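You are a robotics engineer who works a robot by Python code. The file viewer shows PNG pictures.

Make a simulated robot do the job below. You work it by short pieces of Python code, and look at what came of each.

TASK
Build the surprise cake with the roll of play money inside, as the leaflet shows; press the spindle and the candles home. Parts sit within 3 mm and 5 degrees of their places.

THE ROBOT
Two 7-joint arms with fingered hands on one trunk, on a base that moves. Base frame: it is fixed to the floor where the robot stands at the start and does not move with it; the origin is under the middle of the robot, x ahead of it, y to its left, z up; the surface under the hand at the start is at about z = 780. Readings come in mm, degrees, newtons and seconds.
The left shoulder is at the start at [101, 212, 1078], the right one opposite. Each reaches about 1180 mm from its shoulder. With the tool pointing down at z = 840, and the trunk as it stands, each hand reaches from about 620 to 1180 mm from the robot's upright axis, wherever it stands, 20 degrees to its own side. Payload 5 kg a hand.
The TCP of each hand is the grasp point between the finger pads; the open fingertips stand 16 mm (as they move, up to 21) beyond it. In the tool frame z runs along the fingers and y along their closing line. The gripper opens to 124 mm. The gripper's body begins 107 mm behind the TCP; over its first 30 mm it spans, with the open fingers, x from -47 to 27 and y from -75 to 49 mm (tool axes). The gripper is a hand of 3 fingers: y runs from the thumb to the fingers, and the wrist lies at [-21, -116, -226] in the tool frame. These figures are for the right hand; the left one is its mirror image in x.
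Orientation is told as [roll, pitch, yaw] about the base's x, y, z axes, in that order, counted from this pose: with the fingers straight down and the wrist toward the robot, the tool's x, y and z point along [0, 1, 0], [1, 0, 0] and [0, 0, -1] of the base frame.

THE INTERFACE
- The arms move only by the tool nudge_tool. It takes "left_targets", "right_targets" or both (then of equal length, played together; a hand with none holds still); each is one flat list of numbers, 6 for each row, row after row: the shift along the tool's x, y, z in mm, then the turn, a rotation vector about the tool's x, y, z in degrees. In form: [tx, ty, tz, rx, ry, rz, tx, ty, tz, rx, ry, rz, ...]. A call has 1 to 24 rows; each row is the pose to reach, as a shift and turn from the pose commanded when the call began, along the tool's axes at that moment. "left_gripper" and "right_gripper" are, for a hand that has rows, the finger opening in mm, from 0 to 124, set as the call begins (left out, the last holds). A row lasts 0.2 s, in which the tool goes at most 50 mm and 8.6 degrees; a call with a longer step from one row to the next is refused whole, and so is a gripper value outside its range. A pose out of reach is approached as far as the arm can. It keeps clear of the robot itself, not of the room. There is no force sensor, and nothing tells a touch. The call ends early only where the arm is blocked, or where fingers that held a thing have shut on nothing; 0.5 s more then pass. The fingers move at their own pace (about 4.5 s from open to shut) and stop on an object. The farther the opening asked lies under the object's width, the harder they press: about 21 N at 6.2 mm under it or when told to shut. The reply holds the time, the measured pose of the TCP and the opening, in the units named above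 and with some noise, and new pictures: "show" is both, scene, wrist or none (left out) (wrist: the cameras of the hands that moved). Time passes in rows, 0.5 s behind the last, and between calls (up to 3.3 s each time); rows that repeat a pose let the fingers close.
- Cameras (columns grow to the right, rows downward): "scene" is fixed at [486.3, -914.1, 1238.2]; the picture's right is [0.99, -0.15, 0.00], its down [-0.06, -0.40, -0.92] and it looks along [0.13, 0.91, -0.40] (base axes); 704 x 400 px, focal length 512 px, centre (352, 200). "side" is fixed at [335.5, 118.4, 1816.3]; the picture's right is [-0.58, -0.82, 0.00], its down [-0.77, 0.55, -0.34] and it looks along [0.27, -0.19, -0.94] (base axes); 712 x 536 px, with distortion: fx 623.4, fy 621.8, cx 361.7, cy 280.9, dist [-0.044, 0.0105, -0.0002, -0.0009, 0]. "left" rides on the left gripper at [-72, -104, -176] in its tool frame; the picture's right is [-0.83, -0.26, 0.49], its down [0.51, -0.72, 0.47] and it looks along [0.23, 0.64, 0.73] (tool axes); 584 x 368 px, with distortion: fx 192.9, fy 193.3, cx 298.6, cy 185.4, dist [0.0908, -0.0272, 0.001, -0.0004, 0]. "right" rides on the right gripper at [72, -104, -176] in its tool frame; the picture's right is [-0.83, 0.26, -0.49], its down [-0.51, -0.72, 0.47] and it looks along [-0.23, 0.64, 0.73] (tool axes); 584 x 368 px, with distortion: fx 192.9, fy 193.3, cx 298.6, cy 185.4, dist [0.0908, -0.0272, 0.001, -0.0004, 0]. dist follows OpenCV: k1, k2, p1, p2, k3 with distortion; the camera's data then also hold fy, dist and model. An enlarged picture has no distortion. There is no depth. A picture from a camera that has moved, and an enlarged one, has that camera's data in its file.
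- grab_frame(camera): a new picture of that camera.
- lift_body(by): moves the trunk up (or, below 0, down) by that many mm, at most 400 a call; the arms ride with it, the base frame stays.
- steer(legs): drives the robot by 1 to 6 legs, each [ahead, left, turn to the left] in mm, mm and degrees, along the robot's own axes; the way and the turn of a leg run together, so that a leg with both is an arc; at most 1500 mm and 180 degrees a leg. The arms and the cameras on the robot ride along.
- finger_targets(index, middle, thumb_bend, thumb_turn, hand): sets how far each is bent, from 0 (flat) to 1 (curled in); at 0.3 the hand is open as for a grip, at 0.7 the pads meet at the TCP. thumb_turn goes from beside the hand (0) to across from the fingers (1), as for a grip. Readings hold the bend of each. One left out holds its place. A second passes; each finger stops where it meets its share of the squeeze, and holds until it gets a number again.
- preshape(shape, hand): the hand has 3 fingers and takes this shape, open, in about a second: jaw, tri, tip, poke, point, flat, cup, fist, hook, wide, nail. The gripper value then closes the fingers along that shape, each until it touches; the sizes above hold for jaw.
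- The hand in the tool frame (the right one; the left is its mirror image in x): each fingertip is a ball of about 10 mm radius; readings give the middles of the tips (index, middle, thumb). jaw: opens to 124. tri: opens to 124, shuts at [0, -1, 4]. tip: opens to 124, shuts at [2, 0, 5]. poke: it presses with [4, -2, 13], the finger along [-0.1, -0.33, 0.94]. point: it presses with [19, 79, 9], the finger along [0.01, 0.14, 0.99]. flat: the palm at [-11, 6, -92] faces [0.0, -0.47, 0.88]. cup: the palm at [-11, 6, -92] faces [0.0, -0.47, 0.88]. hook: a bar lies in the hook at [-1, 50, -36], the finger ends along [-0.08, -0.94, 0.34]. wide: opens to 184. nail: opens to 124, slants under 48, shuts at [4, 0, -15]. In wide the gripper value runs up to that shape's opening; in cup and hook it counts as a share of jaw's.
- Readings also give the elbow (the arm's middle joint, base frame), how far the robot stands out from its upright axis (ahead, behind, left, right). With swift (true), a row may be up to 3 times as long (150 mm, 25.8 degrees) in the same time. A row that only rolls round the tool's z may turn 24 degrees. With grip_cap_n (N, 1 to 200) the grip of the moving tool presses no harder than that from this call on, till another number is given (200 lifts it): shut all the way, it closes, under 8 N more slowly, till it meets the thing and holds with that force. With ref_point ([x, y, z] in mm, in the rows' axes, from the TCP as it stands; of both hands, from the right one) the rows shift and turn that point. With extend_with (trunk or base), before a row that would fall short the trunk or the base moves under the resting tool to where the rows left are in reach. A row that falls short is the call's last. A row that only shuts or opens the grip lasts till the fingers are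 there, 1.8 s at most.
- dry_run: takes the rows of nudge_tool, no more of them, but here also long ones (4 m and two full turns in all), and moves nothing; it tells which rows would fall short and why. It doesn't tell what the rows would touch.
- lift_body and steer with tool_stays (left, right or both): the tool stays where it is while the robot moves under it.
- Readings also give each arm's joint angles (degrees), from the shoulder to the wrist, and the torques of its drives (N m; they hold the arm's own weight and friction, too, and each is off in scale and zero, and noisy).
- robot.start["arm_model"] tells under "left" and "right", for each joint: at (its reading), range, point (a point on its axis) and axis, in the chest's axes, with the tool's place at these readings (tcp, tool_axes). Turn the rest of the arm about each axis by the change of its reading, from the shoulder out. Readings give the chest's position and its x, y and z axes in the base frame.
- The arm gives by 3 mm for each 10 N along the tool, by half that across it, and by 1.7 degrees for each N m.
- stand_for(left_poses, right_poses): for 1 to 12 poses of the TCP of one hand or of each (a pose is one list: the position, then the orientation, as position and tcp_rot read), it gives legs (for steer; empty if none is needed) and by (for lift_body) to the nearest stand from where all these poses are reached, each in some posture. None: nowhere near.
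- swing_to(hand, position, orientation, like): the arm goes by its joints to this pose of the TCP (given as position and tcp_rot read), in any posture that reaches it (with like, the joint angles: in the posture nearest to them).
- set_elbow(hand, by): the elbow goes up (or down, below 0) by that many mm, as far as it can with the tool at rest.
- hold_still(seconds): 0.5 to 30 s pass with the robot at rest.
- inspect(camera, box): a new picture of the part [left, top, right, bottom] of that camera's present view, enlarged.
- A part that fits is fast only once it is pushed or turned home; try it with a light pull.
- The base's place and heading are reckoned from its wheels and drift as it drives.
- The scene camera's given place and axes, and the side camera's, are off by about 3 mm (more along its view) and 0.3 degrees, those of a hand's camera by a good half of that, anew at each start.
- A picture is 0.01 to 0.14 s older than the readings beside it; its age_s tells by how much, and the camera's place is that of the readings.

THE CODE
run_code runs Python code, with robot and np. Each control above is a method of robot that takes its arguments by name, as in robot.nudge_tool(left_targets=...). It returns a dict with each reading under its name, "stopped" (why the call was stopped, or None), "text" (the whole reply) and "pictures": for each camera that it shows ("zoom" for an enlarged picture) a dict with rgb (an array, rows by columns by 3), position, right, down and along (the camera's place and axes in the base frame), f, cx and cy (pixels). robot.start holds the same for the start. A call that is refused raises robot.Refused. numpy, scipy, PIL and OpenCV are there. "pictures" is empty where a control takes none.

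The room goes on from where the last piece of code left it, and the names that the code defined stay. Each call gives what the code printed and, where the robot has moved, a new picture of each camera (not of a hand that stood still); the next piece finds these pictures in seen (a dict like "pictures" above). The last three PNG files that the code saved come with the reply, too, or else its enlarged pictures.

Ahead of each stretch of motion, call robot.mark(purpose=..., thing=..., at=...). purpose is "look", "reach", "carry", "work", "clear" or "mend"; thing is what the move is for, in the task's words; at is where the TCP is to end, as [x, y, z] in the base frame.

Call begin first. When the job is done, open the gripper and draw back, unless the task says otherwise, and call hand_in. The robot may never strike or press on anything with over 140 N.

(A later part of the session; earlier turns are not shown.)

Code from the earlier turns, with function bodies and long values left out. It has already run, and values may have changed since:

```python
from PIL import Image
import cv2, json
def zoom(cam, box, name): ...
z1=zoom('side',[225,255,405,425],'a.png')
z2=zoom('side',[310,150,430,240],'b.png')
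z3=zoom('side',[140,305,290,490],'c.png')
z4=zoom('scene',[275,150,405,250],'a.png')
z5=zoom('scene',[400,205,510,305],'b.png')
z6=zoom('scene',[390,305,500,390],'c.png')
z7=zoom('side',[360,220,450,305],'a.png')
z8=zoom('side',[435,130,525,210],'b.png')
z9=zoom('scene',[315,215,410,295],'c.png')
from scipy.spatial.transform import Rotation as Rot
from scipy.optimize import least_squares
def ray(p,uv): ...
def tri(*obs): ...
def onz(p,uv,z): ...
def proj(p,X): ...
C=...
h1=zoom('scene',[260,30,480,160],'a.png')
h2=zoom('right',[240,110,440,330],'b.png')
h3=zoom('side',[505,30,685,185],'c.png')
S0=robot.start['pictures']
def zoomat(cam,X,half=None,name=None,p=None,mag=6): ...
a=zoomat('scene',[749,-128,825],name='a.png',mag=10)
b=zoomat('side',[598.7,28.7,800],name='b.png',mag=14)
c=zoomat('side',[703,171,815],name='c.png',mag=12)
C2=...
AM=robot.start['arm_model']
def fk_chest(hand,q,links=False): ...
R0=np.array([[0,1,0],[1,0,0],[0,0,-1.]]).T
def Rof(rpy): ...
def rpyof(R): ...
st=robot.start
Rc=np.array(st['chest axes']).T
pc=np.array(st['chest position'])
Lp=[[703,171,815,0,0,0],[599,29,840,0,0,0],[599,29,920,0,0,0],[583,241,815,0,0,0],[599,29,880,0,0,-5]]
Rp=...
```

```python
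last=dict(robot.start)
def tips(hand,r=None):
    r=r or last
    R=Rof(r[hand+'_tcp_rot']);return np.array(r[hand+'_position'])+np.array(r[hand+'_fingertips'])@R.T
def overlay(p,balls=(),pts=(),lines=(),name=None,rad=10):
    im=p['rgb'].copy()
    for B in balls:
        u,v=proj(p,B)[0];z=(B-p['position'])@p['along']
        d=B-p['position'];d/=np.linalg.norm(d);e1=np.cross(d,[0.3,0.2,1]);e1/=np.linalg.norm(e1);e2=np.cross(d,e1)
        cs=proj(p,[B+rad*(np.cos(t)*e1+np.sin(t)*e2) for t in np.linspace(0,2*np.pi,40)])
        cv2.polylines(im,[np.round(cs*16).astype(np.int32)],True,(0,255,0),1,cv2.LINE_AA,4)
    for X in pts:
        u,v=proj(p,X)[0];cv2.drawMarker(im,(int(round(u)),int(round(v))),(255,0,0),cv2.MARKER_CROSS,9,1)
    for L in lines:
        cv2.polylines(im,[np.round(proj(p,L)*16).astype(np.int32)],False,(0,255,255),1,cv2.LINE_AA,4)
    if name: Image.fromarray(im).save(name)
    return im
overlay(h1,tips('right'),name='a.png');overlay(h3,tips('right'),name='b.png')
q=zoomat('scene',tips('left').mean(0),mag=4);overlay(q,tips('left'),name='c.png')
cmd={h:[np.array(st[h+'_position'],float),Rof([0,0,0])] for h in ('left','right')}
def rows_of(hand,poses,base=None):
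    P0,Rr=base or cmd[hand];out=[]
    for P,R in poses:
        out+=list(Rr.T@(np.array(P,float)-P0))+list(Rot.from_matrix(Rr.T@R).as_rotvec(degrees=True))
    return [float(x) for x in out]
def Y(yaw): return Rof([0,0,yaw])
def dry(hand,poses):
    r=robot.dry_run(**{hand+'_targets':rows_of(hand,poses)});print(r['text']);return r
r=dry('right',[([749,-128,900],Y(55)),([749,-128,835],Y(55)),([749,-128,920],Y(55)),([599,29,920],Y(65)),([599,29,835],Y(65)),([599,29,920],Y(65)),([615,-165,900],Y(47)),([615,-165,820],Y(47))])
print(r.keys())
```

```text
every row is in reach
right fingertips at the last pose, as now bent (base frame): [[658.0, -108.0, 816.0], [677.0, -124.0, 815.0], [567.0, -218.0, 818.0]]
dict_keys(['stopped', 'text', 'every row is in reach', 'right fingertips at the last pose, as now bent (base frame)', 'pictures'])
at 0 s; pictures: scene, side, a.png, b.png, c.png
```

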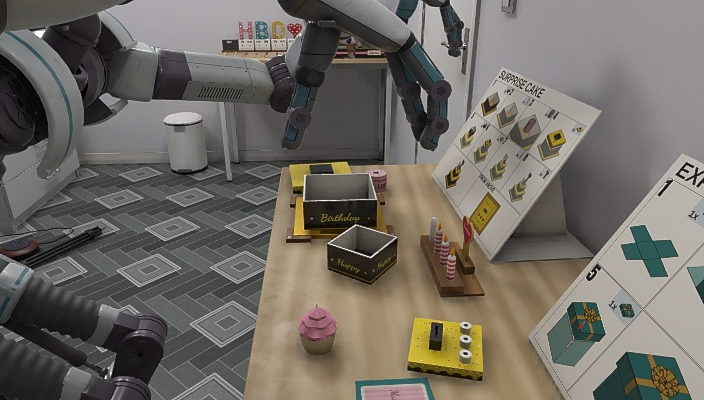

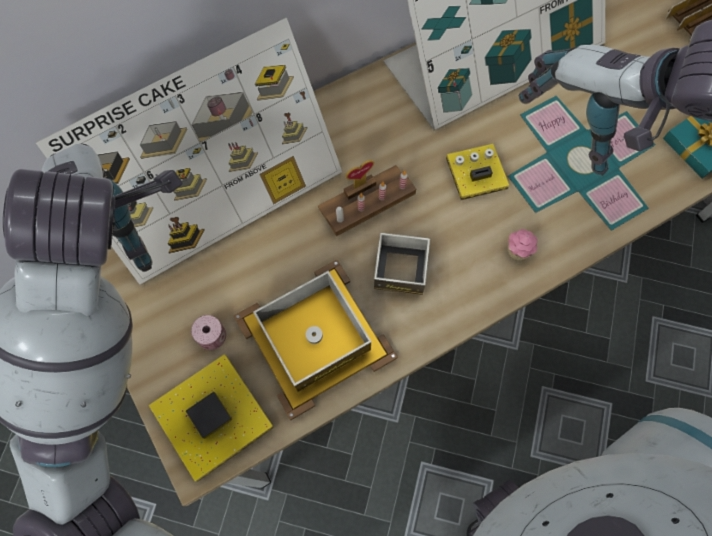

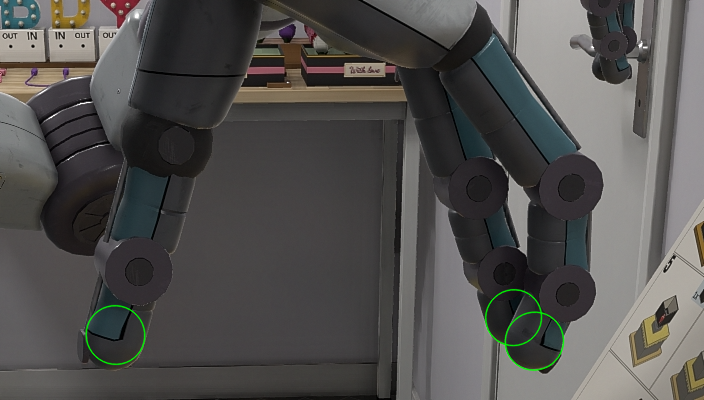

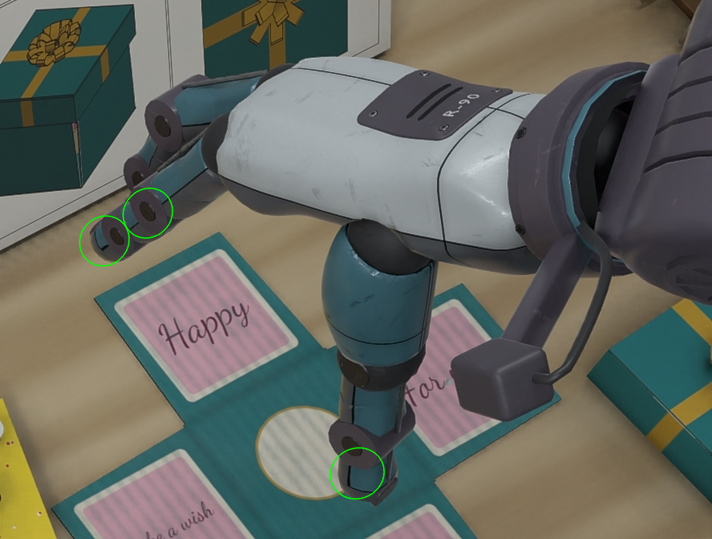

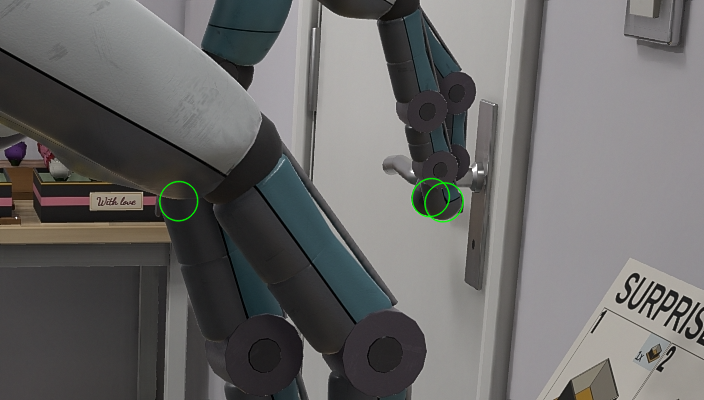

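```python
from scipy.spatial.transform import Slerp
from scipy.ndimage import gaussian_filter1d
def path(hand,wps,vmax=38,wmax=7.0,blend=18,nmin=2,start=None):
    """smooth rows through waypoints [(P,R)...] from the commanded pose"""
    W=[tuple(start or cmd[hand])]+[(np.array(P,float),R) for P,R in wps]
    seg=[]
    for (P0,Ra),(P1,Rb) in zip(W[:-1],W[1:]):
        ang=np.degrees(Rot.from_matrix(Ra.T@Rb).magnitude())
        seg.append(max(np.linalg.norm(P1-P0),ang*vmax/wmax,1e-3))
    s=np.concatenate([[0],np.cumsum(seg)]);L=s[-1]
    N=max(int(L*2),50);ss=np.linspace(0,L,N)
    Ps=np.stack([np.interp(ss,s,[w[0][k] for w in W]) for k in range(3)],1)
    Q=Slerp(s,Rot.from_matrix([w[1] for w in W]))(np.clip(ss,0,L)).as_quat()
    for i in range(1,N):
        if Q[i]@Q[i-1]<0: Q[i]*=-1
    X=np.hstack([Ps,Q])
    if len(W)>2 and blend>0:
        pad=N-1;Xp=np.vstack([2*X[0]-X[pad:0:-1],X,2*X[-1]-X[-2:-pad-2:-1]])
        X=gaussian_filter1d(Xp,blend*N/L,axis=0,mode='nearest')[pad:pad+N]
    n=max(nmin,int(np.ceil(L/vmax))+ (2 if L>vmax else 1))
    while True:
        k=min(2.0,n/2);t=np.arange(1,n+1,dtype=float);v=1/(n-k)
        u=np.where(t<k,v*t*t/(2*k),np.where(t>n-k,1-v*(n-t)**2/(2*k),v*(t-k/2)))
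        if np.diff(np.concatenate([[0],u])).max()*L<=vmax*1.05: break
        n+=1
    out=[]
    for ui in u:
        x=np.array([np.interp(ui*L,ss,X[:,k]) for k in range(7)])
        out.append((x[:3],Rot.from_quat(x[3:]).as_matrix()))
    out[-1]=W[-1]
    return out
def report(hand,r=None):
    r=r or last
    print(hand,'t',r['t'],'stop',r['stopped'],'pos',r[hand+'_position'],'cmd',cmd[hand][0],'rot',r[hand+'_tcp_rot'],'w',r[hand+'_width'])
    print('  tips',r[hand+'_fingertips'],'bend',r[hand+'_bend']);print('  q',r[hand+'_joint angles'],'tq',r[hand+'_joint torques'],'elbow',r[hand+'_elbow'])
def play(poses,grip=None,**kw):
    """poses: {hand:[(P,R)..]}, grip: {hand:value}"""
    global last
    n=max(len(v) for v in poses.values())
    poses={h:list(v)+[v[-1]]*(n-len(v)) for h,v in poses.items()}
    for i in range(0,n,24):
        a=dict(kw)
        for h,v in poses.items():
            a[h+'_targets']=rows_of(h,v[i:i+24])
            if grip and h in grip and i==0: a[h+'_gripper']=float(grip[h])
        r=robot.nudge_tool(**a);last.update(r)
        for h,v in poses.items():
            e=v[i:i+24][-1];cmd[h]=[np.array(e[0],float),e[1]]
        if r['stopped']:
            print('STOPPED',r['text'])
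            for h in poses: cmd[h]=[np.array(r[h+'_position'],float),Rof(r[h+'_tcp_rot'])]
            break
    for h in poses: report(h)
    return r
def go(hand,wps,grip=None,vmax=38,wmax=7.0,blend=18,nmin=2,**kw):
    return play({hand:path(hand,wps,vmax,wmax,blend,nmin)},None if grip is None else {hand:grip},**kw)
def tcp_for(X,R,off): return np.array(X,float)-R@np.array(off,float)
Rg=Y(50);spin=np.array([750.,-125.,825.])
Pg=tcp_for(spin,Rg,[-4,2.5,4.7])
robot.mark(purpose='reach',thing='spindle',at=[float(x) for x in Pg])
r=go('right',[(Pg+[0,0,110],Rg),(Pg+[0,0,42],Rg)],grip=30,vmax=32,nmin=16)
print(r['text'])
```

```text
right t 3.6 stop None pos [744.8, -125.0, 872.4] cmd [ 745.33 -124.34  871.7 ] rot [0.1, 0.3, 49.8] w 28.1
  tips [[7.9, 24.6, 4.4], [-16.4, 24.0, 4.6], [0.2, -25.9, 3.3]] bend [0.61, 0.61, 0.61, 1.0]
  q [-16.2, 137.0, 43.2, 109.9, 108.8, -27.7, 2.5] tq [41.61, 10.22, 16.7, -6.16, 0.16, 1.15, 0.26] elbow [406.9, -521.1, 1278.7]
t: 3.6
left_position: [801.5, 181.1, 1090.1]
left_tcp_rot: [0.0, 0.1, 0.0]
left_width: 123.7
left_shape: jaw
left_bend: [0.3, 0.3, 0.3, 0.97]
left_fingertips: [[-9.2, 70.2, 3.9], [15.8, 71.3, 4.7], [-0.4, -73.0, 1.9]]
left_joint angles: [109.1, 29.9, -31.9, 102.5, 46.0, -115.2, 37.8]
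left_joint torques: [38.6, 0.34, 11.42, 2.01, -0.4, 1.39, 0.0]
left_elbow: [515.7, 433.4, 978.8]
right_position: [744.8, -125.0, 872.4]
right_tcp_rot: [0.1, 0.3, 49.8]
right_width: 28.1
right_shape: jaw
right_bend: [0.61, 0.61, 0.61, 1.0]
right_fingertips: [[7.9, 24.6, 4.4], [-16.4, 24.0, 4.6], [0.2, -25.9, 3.3]]
right_joint angles: [-16.2, 137.0, 43.2, 109.9, 108.8, -27.7, 2.5]
right_joint torques: [41.61, 10.22, 16.7, -6.16, 0.16, 1.15, 0.26]
right_elbow: [406.9, -521.1, 1278.7]
right joints allow a turn about the tool's z of: [10.0, -100.0]
trunk travel left (down, up): [-266.0, 297.0]
robot x, y, heading: [-3.8, -2.4, 0.1]
stands out: [898.0, 298.0, 527.0, 616.0]
chest position: [86.0, 0.4, 1089.5]
chest axes: [[0.8028, 0.0, -0.5962], [0.0, 1.0, 0.0], [0.5962, 0.0, 0.8028]]
at 4 s; pictures: scene, right, side
```

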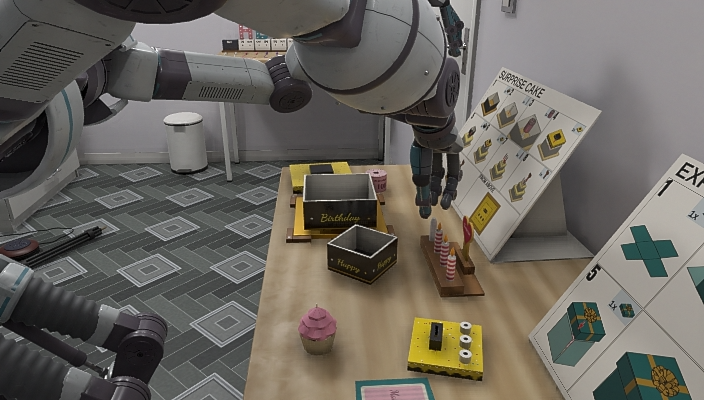

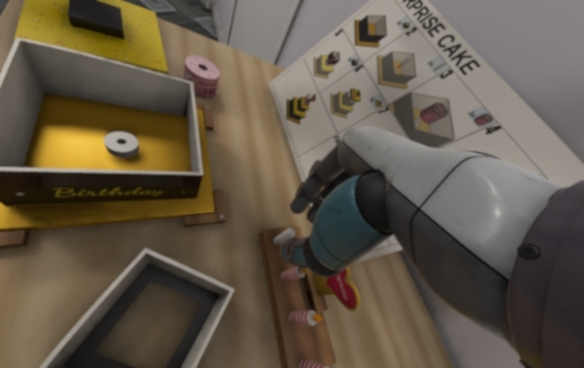

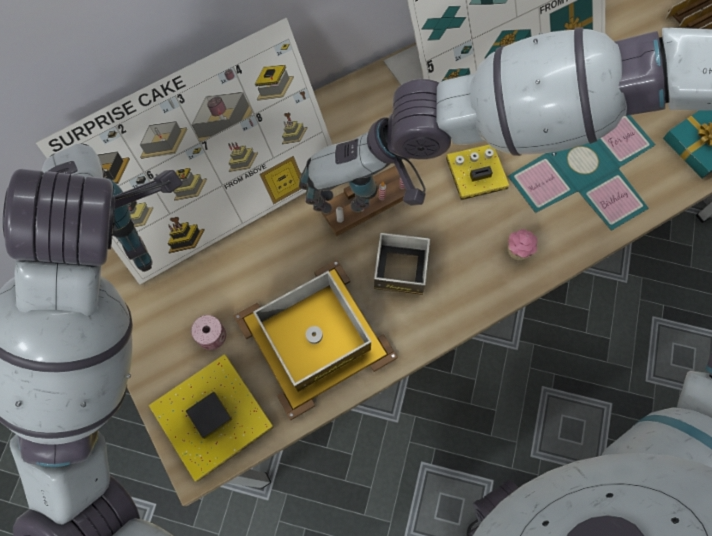

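```python
T=tips('right');print(T)
def cur(cam): return robot.grab_frame(camera=cam)['pictures'][cam]
pr=seen['right']
qa=zoomat('scene',[750,-128,860],mag=6);qb=zoomat('side',[750,-135,860],mag=8);qc=zoomat('right',[750,-128,850],p=pr,mag=3)
sp=[np.array([749.04,-128.3,845.5])]
overlay(qa,T,sp,name='a.png');overlay(qb,T,sp,name='b.png');overlay(qc,T,sp,name='c.png')
hov1=dict(last)
```

```text
[[ 754.62 -101.12  867.89]
 [ 772.8  -117.27  867.65]
 [ 727.91 -144.66  869.24]]
at 4 s; pictures: a.png, b.png, c.png
```

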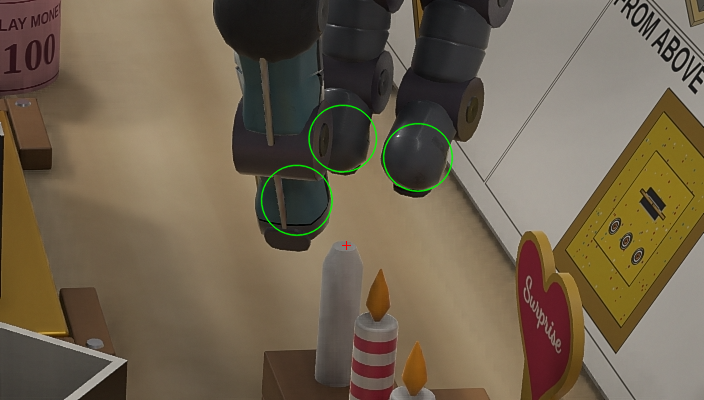

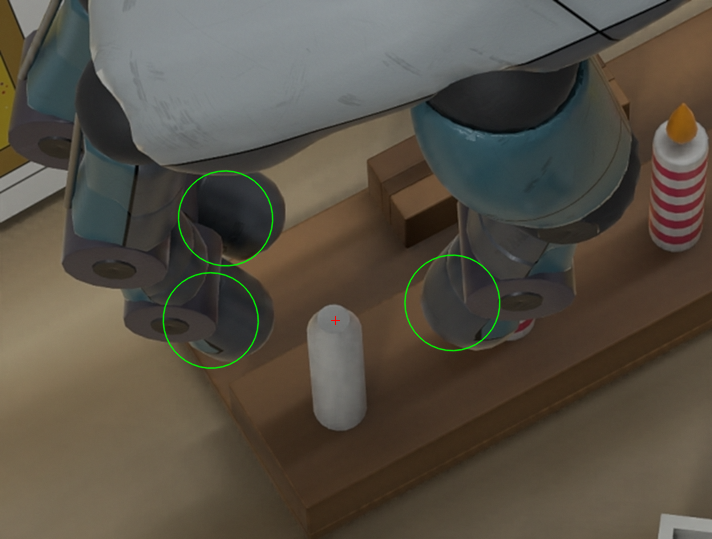

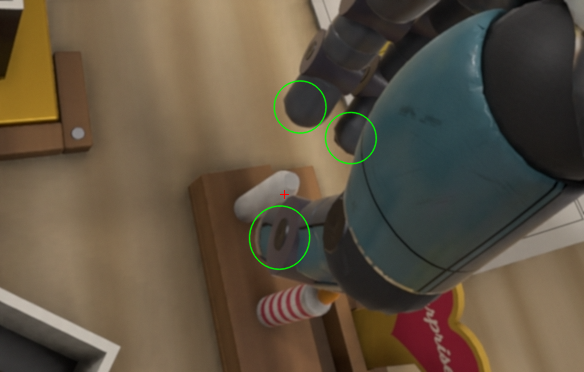

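```python
qd=zoom('right',[0,20,250,250],'a.png')
qe=zoom('right',[130,200,370,368],'b.png')
qf=zoom('left',[365,195,584,368],'c.png')
```

```text
a.png (372, 584, 3) {'position': array([ 625.9, -157.1, 1049.5]), 'right': array([ 0.81, -0.33,  0.49]), 'down': array([-0.08, -0.88, -0.47]), 'along': array([ 0.59,  0.34, -0.73]), 'f': 320.4, 'cx': 505.4, 'cy': 266.7, 'age_s': 0.021}
b.png (372, 584, 3) {'position': array([ 625.9, -157.1, 1049.5]), 'right': array([ 0.81, -0.33,  0.49]), 'down': array([-0.08, -0.88, -0.47]), 'along': array([ 0.59,  0.34, -0.73]), 'f': 454.0, 'cx': 397.6, 'cy': -32.3, 'age_s': 0.021}
c.png (372, 584, 3) {'position': array([ 697.1,  107.7, 1265.4]), 'right': array([-0.26, -0.83, -0.49]), 'down': array([-0.72,  0.51, -0.47]), 'along': array([ 0.64,  0.23, -0.73]), 'f': 431.5, 'cx': -85.9, 'cy': -19.4, 'age_s': 0.017}
at 4 s; pictures: a.png, b.png, c.png
```

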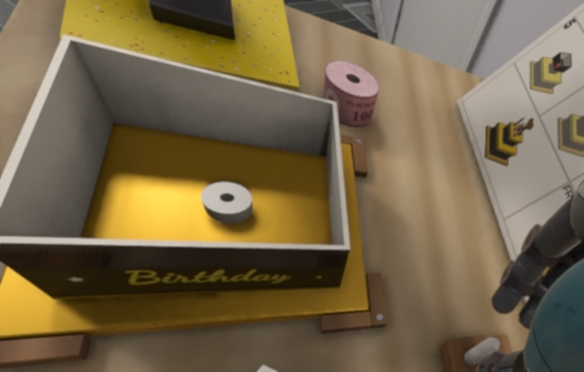

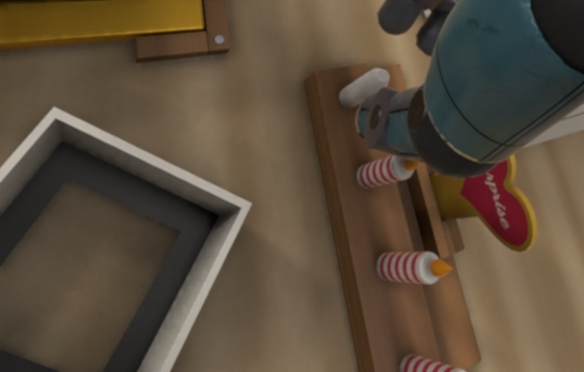

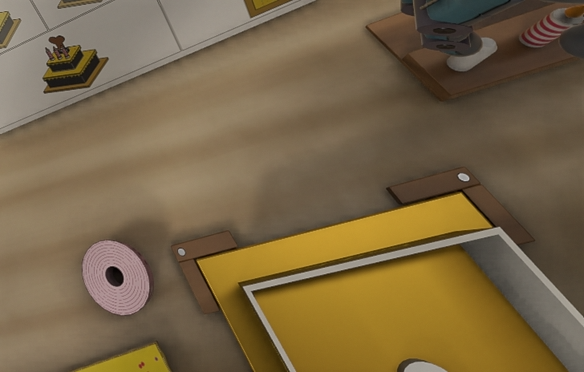

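```python
def camname(p):
    pos=np.array(p['position'])
    if np.linalg.norm(pos-[486.3,-914.1,1238.2])<2: return 'scene'
    if np.linalg.norm(pos-[335.5,118.4,1816.3])<2: return 'side'
    return p['cam']
for q_ in (qc,qd,qe,h2): q_['cam']='right'
qf['cam']='left'
CAL={c:np.zeros(6) for c in ('scene','side','left','right')}
def corr(p,cal=None):
    if p.get('corrected'): return p
    d=(cal or CAL)[camname(p)]
    A=np.stack([p['right'],p['down'],p['along']],1);U,_,Vt=np.linalg.svd(A);A=U@Vt
    B=A@Rot.from_rotvec(np.radians(d[3:])).as_matrix()
    q=dict(p);q.update(position=np.array(p['position'])+A@d[:3],right=B[:,0],down=B[:,1],along=B[:,2],corrected=True)
    return q
OBS={k:list(v) for k,v in {**C,**C2}.items()}
OBS['box++']+=[(qd,(337,101)),(qf,(244,286))]
OBS['box+-']+=[(qd,(350,249)),(qf,(499,227))]
OBS['box-+']+=[(qd,(63,35))]
OBS['rolltop']+=[(qd,(353,78)),(qf,(115,276)),(c,(337,251))]
OBS['socket']=[(b,(348,257)),(qd,(227,198))]
OBS['spin']+=[(qc,(291,183)),(qb,(335,319)),(qa,(346,245)),(a,(358,98))]
OBS['w1']+=[(qe,(252,204))];OBS['w4']+=[(qe,(55,106))]
OBS['c2']+=[(qe,(453,269))]
OBS['screw+-']=[(z1,(422,26)),(qe,(219,39)),(qf,(463,177)),(qc,(78,133)),(qa,(96,345))]
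OBS['screw++']=[(z1,(112,194)),(qf,(181,252)),(qa,(23,104))]
KNOWN=[(qb,(225,317),T[0],2.5),(qb,(238,215),T[1],2.5),(qb,(468,300),T[2],2.5),
       (qa,(340,139),T[0],2),(qa,(416,158),T[1],2),(qa,(294,202),T[2],2.5),
       (qc,(305,104),T[0],3),(qc,(357,135),T[1],3)]
T0=tips('right',st)
KNOWN+=[(h1,(114,340),T0[2],2.5),(h1,(534,342),T0[1],2.5),(h3,(368,477),T0[2],3),(h3,(114,238),T0[0],3)]
def bundle(verbose=True):
    global PTS
    names=list(OBS);cams=list(CAL)
    x0=np.concatenate([CAL[c] for c in cams]+[tri(*[(corr(p),uv) for p,uv in OBS[k]])[0] for k in names])
    def res(x):
        cal={c:x[6*i:6*i+6] for i,c in enumerate(cams)};out=[];cache={}
        def cc(p):
            if id(p) not in cache: cache[id(p)]=corr(p,cal)
            return cache[id(p)]
        for c_ in cams:
            s=1 if c_ in('scene','side') else 0.6
            out+=list(cal[c_]/(s*np.array([3,3,5,.3,.3,.3])))
        for j,k in enumerate(names):
            X=x[24+3*j:27+3*j]
            for p,uv in OBS[k]: out+=list((proj(cc(p),X)[0]-uv)/max(1.0,p['f']/3000))
        for p,uv,X,s in KNOWN: out+=list((proj(cc(p),X)[0]-uv)/s)
        return np.array(out)
    s=least_squares(res,x0,loss='soft_l1',f_scale=2,max_nfev=15)
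    for i,c_ in enumerate(cams): CAL[c_]=s.x[6*i:6*i+6]
    PTS={k:s.x[24+3*j:27+3*j] for j,k in enumerate(names)}
    print(CAL,'rms',np.sqrt(np.mean(s.fun**2)))
    if verbose:
        for k in names: print(k,PTS[k],[np.round(proj(corr(p),PTS[k])[0]-uv,1).tolist() for p,uv in OBS[k]])
        print([np.round(proj(corr(p),X)[0]-uv,1).tolist() for p,uv,X,s_ in KNOWN])
bundle()
```

```text
{'scene': array([-0.52, -1.49,  3.71, -0.03,  0.13,  0.07]), 'side': array([-3.02, -1.26,  0.93, -0.1 ,  0.01, -0.09]), 'left': array([-0.43,  0.15, -1.42,  0.03,  0.04,  0.08]), 'right': array([-2.86,  1.39, -1.34, -0.06, -0.05, -0.1 ])} rms 0.4813530440000828
box++ [675.57  94.82 850.68] [[-0.7, -1.1], [-0.4, -0.4], [-0.9, 1.5], [-0.2, 0.4]]
box+- [664.18 -43.42 850.6 ] [[-0.2, -0.0], [0.6, 0.0], [-0.6, -0.0], [0.2, 0.1]]
box-- [525.68 -32.37 851.37] [[0.4, 0.5], [0.6, -0.1]]
box-+ [536.68 105.77 851.19] [[0.0, -0.0], [0.3, 0.3], [-0.1, -0.3]]
rolltop [704.99 174.07 821.73] [[0.5, 0.9], [0.4, -0.3], [0.4, -0.1], [-0.4, -0.3], [0.4, -0.1]]
lid++ [657.05 317.45 799.36] [[-0.3, -0.4], [-0.6, 0.2]]
lid-+ [511.23 314.38 800.84] [[-0.2, -0.3], [-0.4, 0.1]]
lid-- [512.66 170.77 799.26] [[0.5, 0.7], [0.9, -0.2]]
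boss++ [611.3  270.42 813.65] [[-0.4, -0.6], [-0.8, 0.2]]
boss-+ [557.8  269.29 813.68] [[-0.4, -0.6], [-0.9, 0.2]]
spin [ 750.55 -125.62  844.98] [[0.7, 0.3], [0.3, -0.1], [0.7, -1.2], [-0.1, -0.9], [-1.2, 0.7], [0.6, -0.2]]
c1 [ 747.08 -169.31  859.54] [[0.0, 0.1], [0.1, -0.0]]
c2 [ 743.55 -212.87  859.31] [[-0.1, 0.1], [0.7, -0.4], [-0.7, 0.3]]
c3 [ 739.7  -256.6   859.29] [[0.1, 0.2], [0.2, -0.1]]
w1 [ 677.42 -160.3   830.63] [[0.3, 0.1], [0.7, -0.1], [-0.8, -0.2]]
w2 [ 619.29 -223.26  830.89] [[-0.0, -0.0], [-0.0, 0.0]]
w3 [ 556.41 -165.3   830.79] [[0.3, 0.5], [0.4, -0.1]]
w4 [ 614.85 -102.15  830.84] [[-1.0, -0.4], [-1.0, -0.1], [0.3, 0.6]]
s++ [ 747.92 -367.18  795.57] [[0.2, 0.4], [0.2, -0.1]]
s+- [ 716.04 -452.92  795.87] [[-0.4, -0.7], [-0.4, 0.1]]
s-- [ 630.26 -420.85  795.7 ] [[-0.0, -0.0], [-0.0, 0.0]]
s-+ [ 662.53 -334.95  795.49] [[-0.0, -0.0], [-0.0, 0.0]]
h1 [ 721.59 -375.51  805.95] [[0.1, 0.2], [0.1, -0.0]]
h2 [ 711.43 -402.53  805.98] [[0.0, 0.1], [0.0, -0.0]]
h3 [ 701.43 -429.66  806.11] [[-0.4, -0.7], [-0.4, 0.1]]
rack top -x,-y [ 720.25 -273.07  800.56] [[0.1, 0.3], [0.2, -0.1]]
rack top -x,+y [ 734.72 -105.89  800.77] [[0.5, 0.9], [1.0, -0.4]]
rack base +x,-y [ 788.85 -279.64  785.62] [[-0.3, -0.6], [-0.5, 0.2]]
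rack foot -x,-y [ 720.12 -273.69  781.77] [[0.0, 0.0], [0.0, -0.0]]
slot blk -x,-y [ 775.31 -223.21  800.99] [[0.5, 1.1], [1.0, -0.4]]
slot blk +x,-y [ 792.47 -224.97  800.71] [[-0.2, -0.4], [-0.4, 0.2]]
wall foot w3 [ 556.39 -165.36  781.17] [[0.2, 0.3], [0.2, -0.1]]
slid foot -- [ 630.17 -421.19  781.34] [[-0.4, -0.7], [-0.4, 0.1]]
blk -x,-y [ 662.37 -404.06  811.8 ] [[0.6, 1.0], [0.6, -0.2]]
blk +x,-y [ 676.69 -409.31  812.14] [[-0.5, -0.9], [-0.5, 0.2]]
blk +x,+y [ 689.91 -374.31  811.7 ] [[-0.5, -0.9], [-0.5, 0.2]]
blk -x,+y [ 675.48 -368.78  811.4 ] [[0.6, 1.1], [0.6, -0.2]]
box foot -- [525.06 -32.23 791.1 ] [[0.1, 0.1], [0.1, -0.0]]
board -- [504.48 -49.8  790.55] [[0.5, 0.6], [0.7, -0.1]]
lid foot -- [511.9  173.12 779.6 ] [[-0.6, -0.8], [-1.0, 0.2]]
socket [600.71  31.43 802.65] [[0.8, 0.5], [0.5, -0.3]]
screw+- [689.26 -72.82 789.64] [[-0.6, 0.4], [0.3, 0.5], [-0.0, 0.2], [0.0, 0.5], [-0.0, -0.3]]
screw++ [705.12 120.03 789.75] [[0.3, 1.4], [0.3, -0.5], [0.7, -0.3]]
[[-0.3, -0.9], [1.6, -1.1], [-1.5, -1.1], [-1.1, 1.6], [-1.6, 1.5], [-0.9, 0.9], [2.5, -2.3], [0.6, -2.3], [-2.5, -3.1], [-0.8, 0.6], [-2.3, -3.9], [-1.4, 1.8]]
at 4 s; pictures: none, as the robot has not moved
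```

```python
def err(hand): return np.array(last[hand+'_position'])-cmd[hand][0]
spin=np.array([750.55,-125.6,826.])
Pg=tcp_for(spin,Rg,[-4.2,2.3,4.7])-err('right')
r=go('right',[(Pg,Rg)],vmax=15)
r=play({'right':[(Pg,Rg)]},{'right':0})
T=tips('right');print(T)
qa=zoomat('scene',[750,-128,840],mag=6);qb=zoomat('side',[750,-135,840],mag=8);qc=zoomat('right',[750,-128,825],p=cur('right'),mag=3);qc['cam']='right'
sp=[PTS['spin']]
overlay(corr(qa),T,sp,name='a.png');overlay(corr(qb),T,sp,name='b.png');overlay(corr(qc),T,sp,name='c.png');
```

```text
right t 4.9 stop None pos [747.2, -125.4, 829.8] cmd [ 746.38 -124.01  830.  ] rot [0.1, 0.3, 49.8] w 28.1
  tips [[7.9, 24.6, 4.4], [-16.4, 24.0, 4.6], [0.2, -25.9, 3.3]] bend [0.61, 0.61, 0.61, 1.0]
  q [-20.8, 136.8, 43.7, 109.7, 102.6, -25.6, 6.0] tq [42.57, 9.3, 17.55, -5.18, 0.01, 1.18, 0.24] elbow [424.0, -520.3, 1251.1]
right t 6.8 stop None pos [747.4, -125.7, 829.7] cmd [ 746.38 -124.01  830.  ] rot [0.1, 0.2, 49.8] w 1.0
  tips [[9.1, 4.6, 3.8], [-15.8, 11.6, 4.5], [1.4, -5.9, 1.8]] bend [0.71, 0.68, 0.72, 1.0]
  q [-20.7, 136.8, 43.7, 109.7, 102.5, -25.6, 6.0] tq [42.5, 9.73, 17.35, -5.81, 0.15, 1.18, 0.16] elbow [424.0, -520.3, 1251.1]
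[[ 743.4  -116.32  825.9 ]
 [ 766.94 -127.05  825.13]
 [ 742.52 -129.31  827.92]]
at 7 s; pictures: scene, right, side, a.png, b.png, c.png
```

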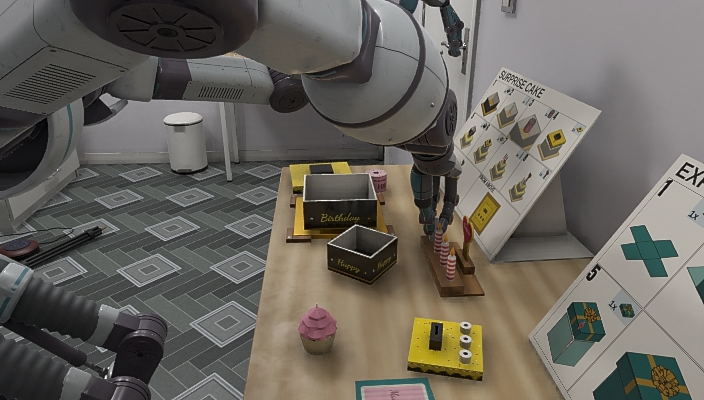

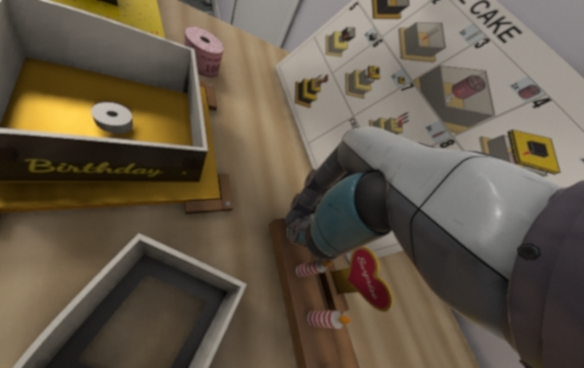

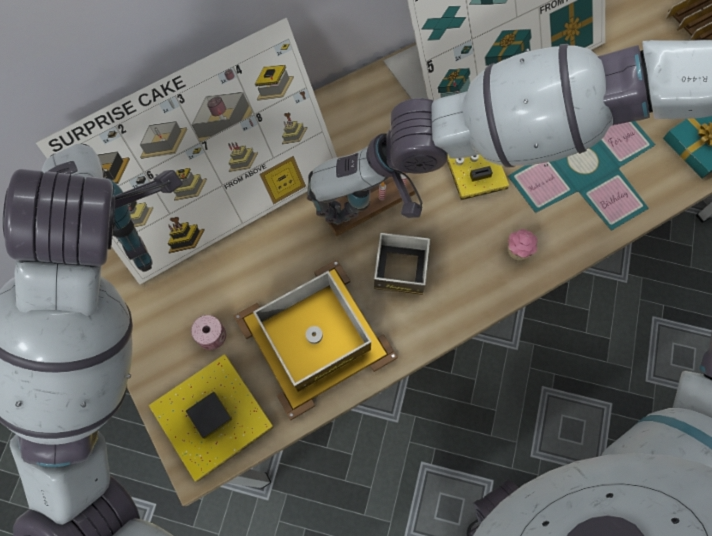

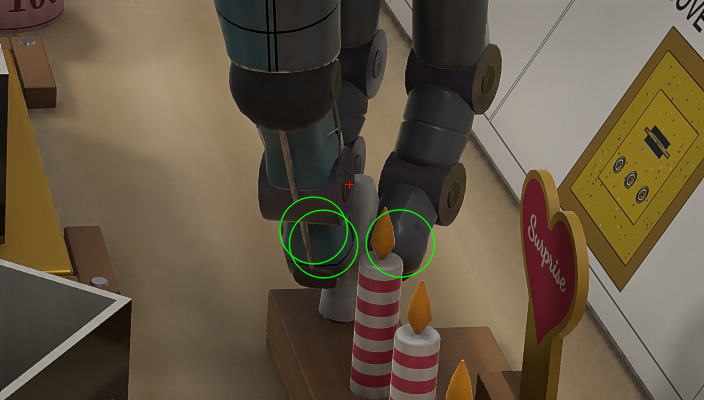

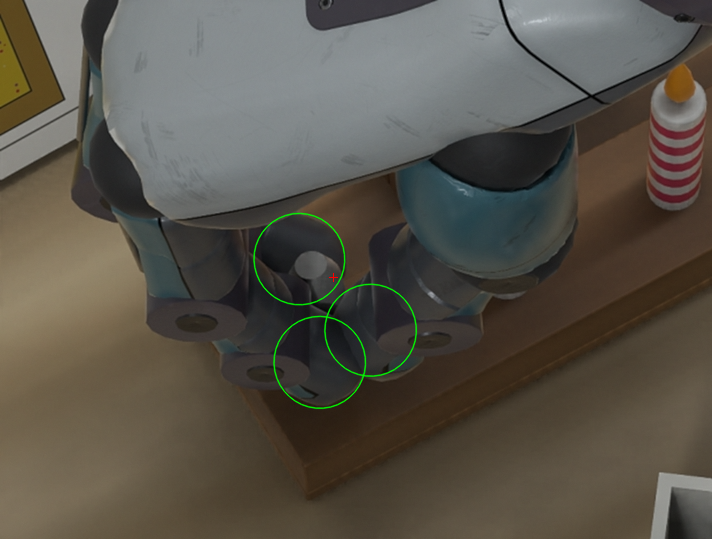

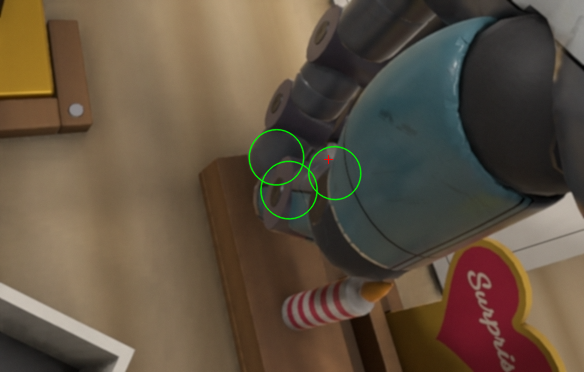

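```python
Pg2=tcp_for(spin,Rg,[-3.5,3.3,4.7])-err('right')
print(Pg2-Pg)
robot.mark(purpose='mend',thing='spindle',at=[float(x) for x in Pg2])
r=play({'right':[(Pg,Rg),(Pg,Rg),(Pg2,Rg)]},{'right':16})
qa=zoomat('scene',[750,-128,840],mag=8);overlay(corr(qa),tips('right'),sp,name='c.png')
r=play({'right':[(Pg2,Rg)]},{'right':0},grip_cap_n=8)
T=tips('right');print(T)
qa=zoomat('scene',[750,-128,840],mag=8);qb=zoomat('side',[750,-130,840],mag=10)
overlay(corr(qa),T,sp,name='a.png');overlay(corr(qb),T,sp,name='b.png');
```

```text
[-1.65 -0.18  1.  ]
right t 8.5 stop None pos [746.1, -124.6, 831.8] cmd [ 744.73 -124.18  831.  ] rot [0.0, 0.2, 49.8] w 17.2
  tips [[8.7, 20.8, 5.7], [-15.4, 17.5, 3.7], [0.0, -18.2, 2.9]] bend [0.62, 0.66, 0.64, 1.0]
  q [-20.4, 136.8, 43.5, 110.0, 102.3, -25.5, 6.3] tq [41.63, 8.66, 16.38, -4.03, 0.32, 1.15, 0.18] elbow [420.9, -521.9, 1254.9]
right t 10.5 stop None pos [746.2, -124.7, 831.5] cmd [ 744.73 -124.18  831.  ] rot [0.1, 0.2, 49.8] w 3.8
  tips [[8.2, 4.5, 3.0], [-16.2, 10.2, 4.9], [0.5, -11.0, 1.8]] bend [0.71, 0.7, 0.68, 1.0]
  q [-20.5, 136.8, 43.5, 110.0, 102.3, -25.5, 6.3] tq [41.1, 9.32, 16.86, -4.77, 0.17, 1.24, 0.18] elbow [420.9, -521.9, 1254.9]
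[[ 742.83 -115.97  828.5 ]
 [ 765.14 -127.37  826.54]
 [ 738.71 -132.78  829.74]]
at 10 s; pictures: scene, side, c.png, a.png, b.png
```

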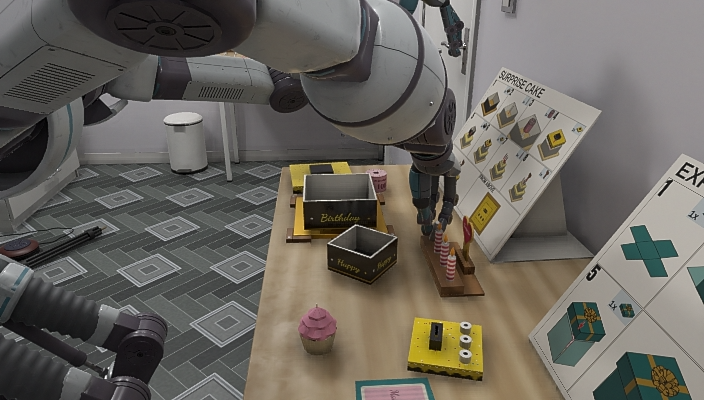

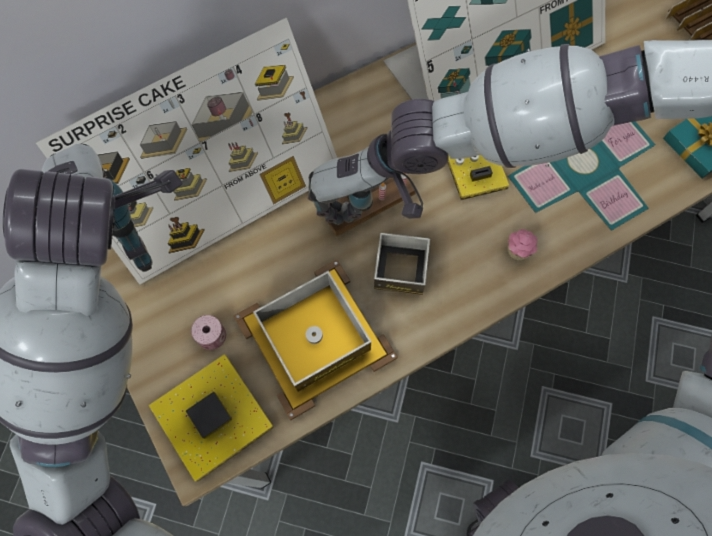

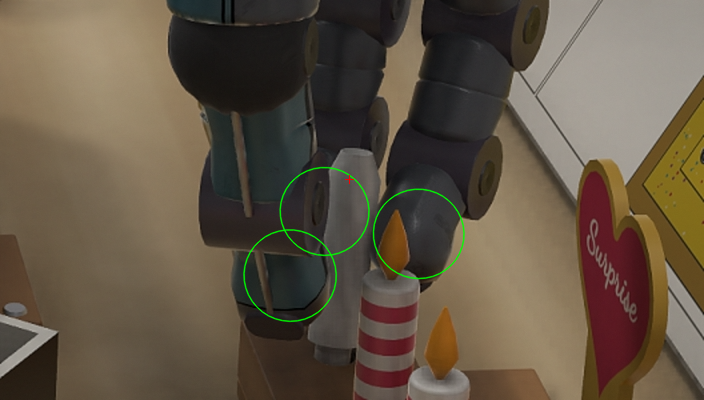

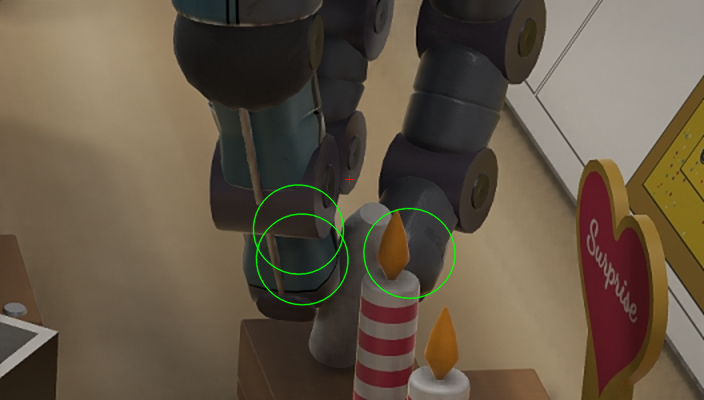

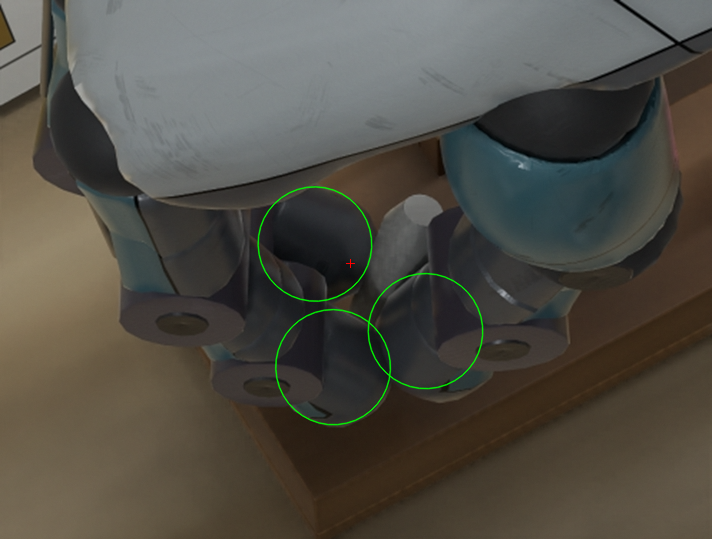

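```python
def Z(cam,X,mag,name=None):
    p=cur(cam) if cam in('left','right') else dict(S0[cam]);p['cam']=cam
    q=zoomat(cam,X,p=corr(p),mag=mag);q['cam']=cam
    if name: Image.fromarray(q['rgb']).save(name)
    return corr(q)
def intool(hand,X): return (np.array(X)-last[hand+'_position'])@Rof(last[hand+'_tcp_rot'])
top,e=tri((corr(qa),(374,214)),(corr(qb),(421,208)));print(top,e,intool('right',top))
ua=Z('scene',[750,-128,822],12,'a.png');ub=Z('left',[750,-128,820],10,'b.png');uc=Z('right',[750,-128,822],5,'c.png')
```

```text
[ 751.89 -141.76  844.37] [0.49, 0.49] [-15.33  -9.4  -12.86]
at 10 s; pictures: a.png, b.png, c.png
```

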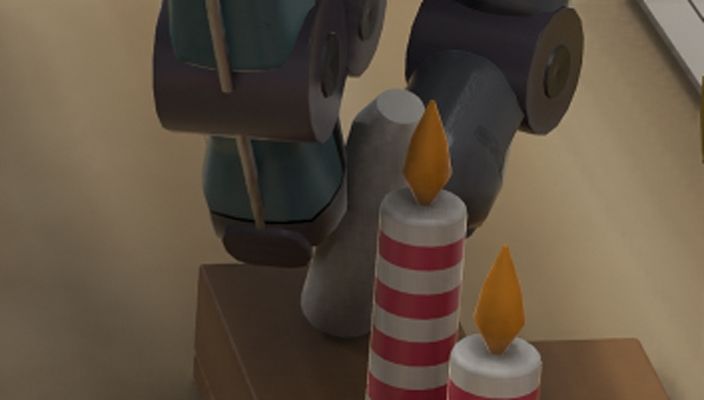

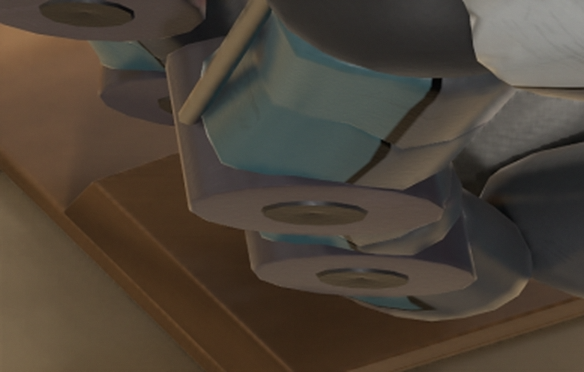

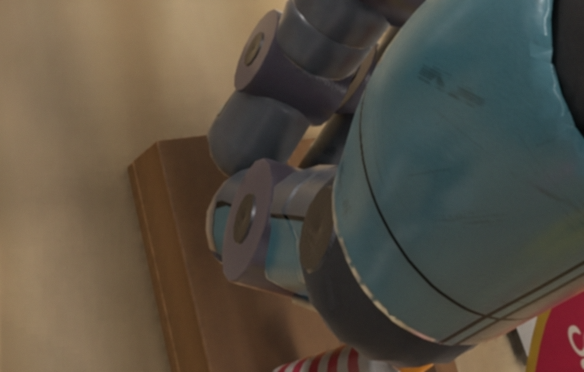

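```python
def circ(Cn,ax,r,n=40):
    ax=np.array(ax,float)/np.linalg.norm(ax);e1=np.cross(ax,[1,0.1,0]);e1/=np.linalg.norm(e1);e2=np.cross(ax,e1)
    return np.array([Cn+r*(np.cos(t)*e1+np.sin(t)*e2) for t in np.linspace(0,2*np.pi,n)])
def cyl_lines(p,A,B,r):
    ax=(B-A)/np.linalg.norm(B-A);d=(A+B)/2-p['position'];s=np.cross(ax,d);s/=np.linalg.norm(s)
    return [circ(A,ax,r),circ(B,ax,r),np.array([A+r*s,B+r*s]),np.array([A-r*s,B-r*s])]
o,d=ray(ua,(341,310));ts=np.linspace(850,1050,4001);Xs=o+ts[:,None]*d;dd=np.linalg.norm(Xs-top,axis=1)
i0=dd.argmin();i=i0+np.abs(dd[i0:]-44.2).argmin();sh=Xs[i];ax=(top-sh)/44.2
print(sh,ax,np.degrees(np.arccos(ax[2])),intool('right',sh))
for t_ in tips('right'): print(np.linalg.norm(np.cross(t_-sh,ax)),(t_-sh)@ax)
hole=np.array([750.55,-125.6,800.7])
overlay(ua,tips('right'),[hole],cyl_lines(ua,sh,sh+37*ax,6)+[circ(top,ax,3.6),circ(hole,[0,0,1],4.2)],name='a.png')
ub=Z('side',[750,-132,825],16);overlay(ub,tips('right'),[hole],cyl_lines(ub,sh,sh+37*ax,6)+[circ(top,ax,3.6)],name='b.png')
Image.fromarray(np.clip(ub['rgb']*2.2,0,255).astype(np.uint8)).save('c.png')
```

```text
[ 749.99 -126.72  802.85] [ 0.04 -0.34  0.94] 20.076707879233833 [-4.25  1.   28.63]
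20.476454634778644 20.12111365947571
16.00957097831106 23.11522929230202
12.911568700341826 26.826655650133116
at 10 s; pictures: a.png, b.png, c.png
```

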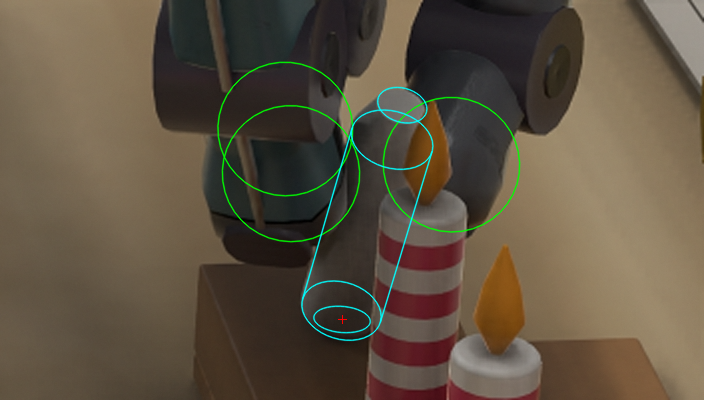

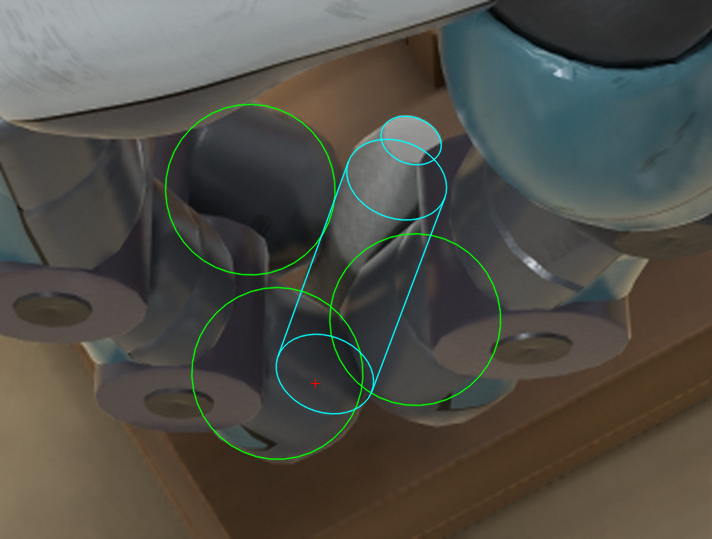

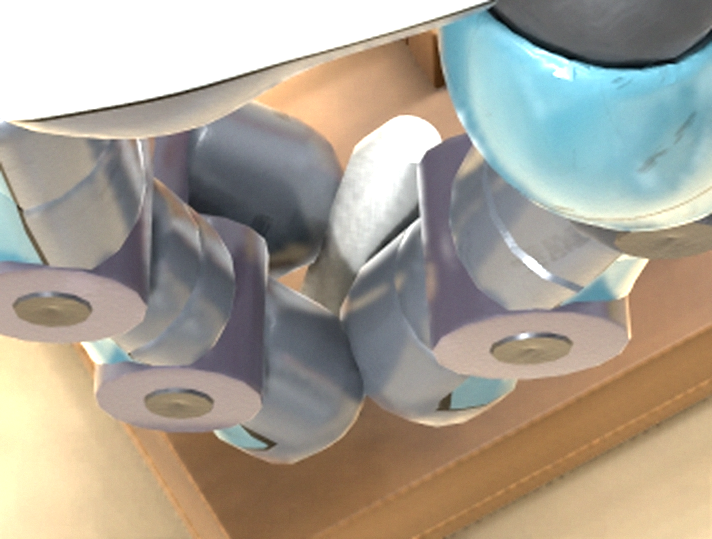

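```python
P1=cmd['right'][0]+[-0.5,9,0]
robot.mark(purpose='mend',thing='spindle',at=[float(x) for x in P1])
r=go('right',[(P1,Rg)],vmax=3)
ua=Z('scene',[750,-128,825],10);ub=Z('side',[750,-128,825],12)
for p,n in((ua,'a.png'),(ub,'b.png')): overlay(p,tips('right'),[hole,PTS['spin']],name=n)
```

```text
right t 12.1 stop None pos [746.6, -115.4, 832.5] cmd [ 744.23 -115.18  831.  ] rot [0.1, 0.3, 49.8] w 3.2
  tips [[9.3, 6.0, 2.9], [-14.7, 10.3, 3.8], [1.1, -10.7, 3.2]] bend [0.71, 0.7, 0.69, 1.0]
  q [-20.4, 137.9, 43.4, 110.0, 101.8, -25.1, 7.8] tq [41.05, 9.78, 16.66, -5.92, 0.2, 1.26, 0.24] elbow [426.6, -512.5, 1260.2]
at 12 s; pictures: scene, right, side, a.png, b.png
```

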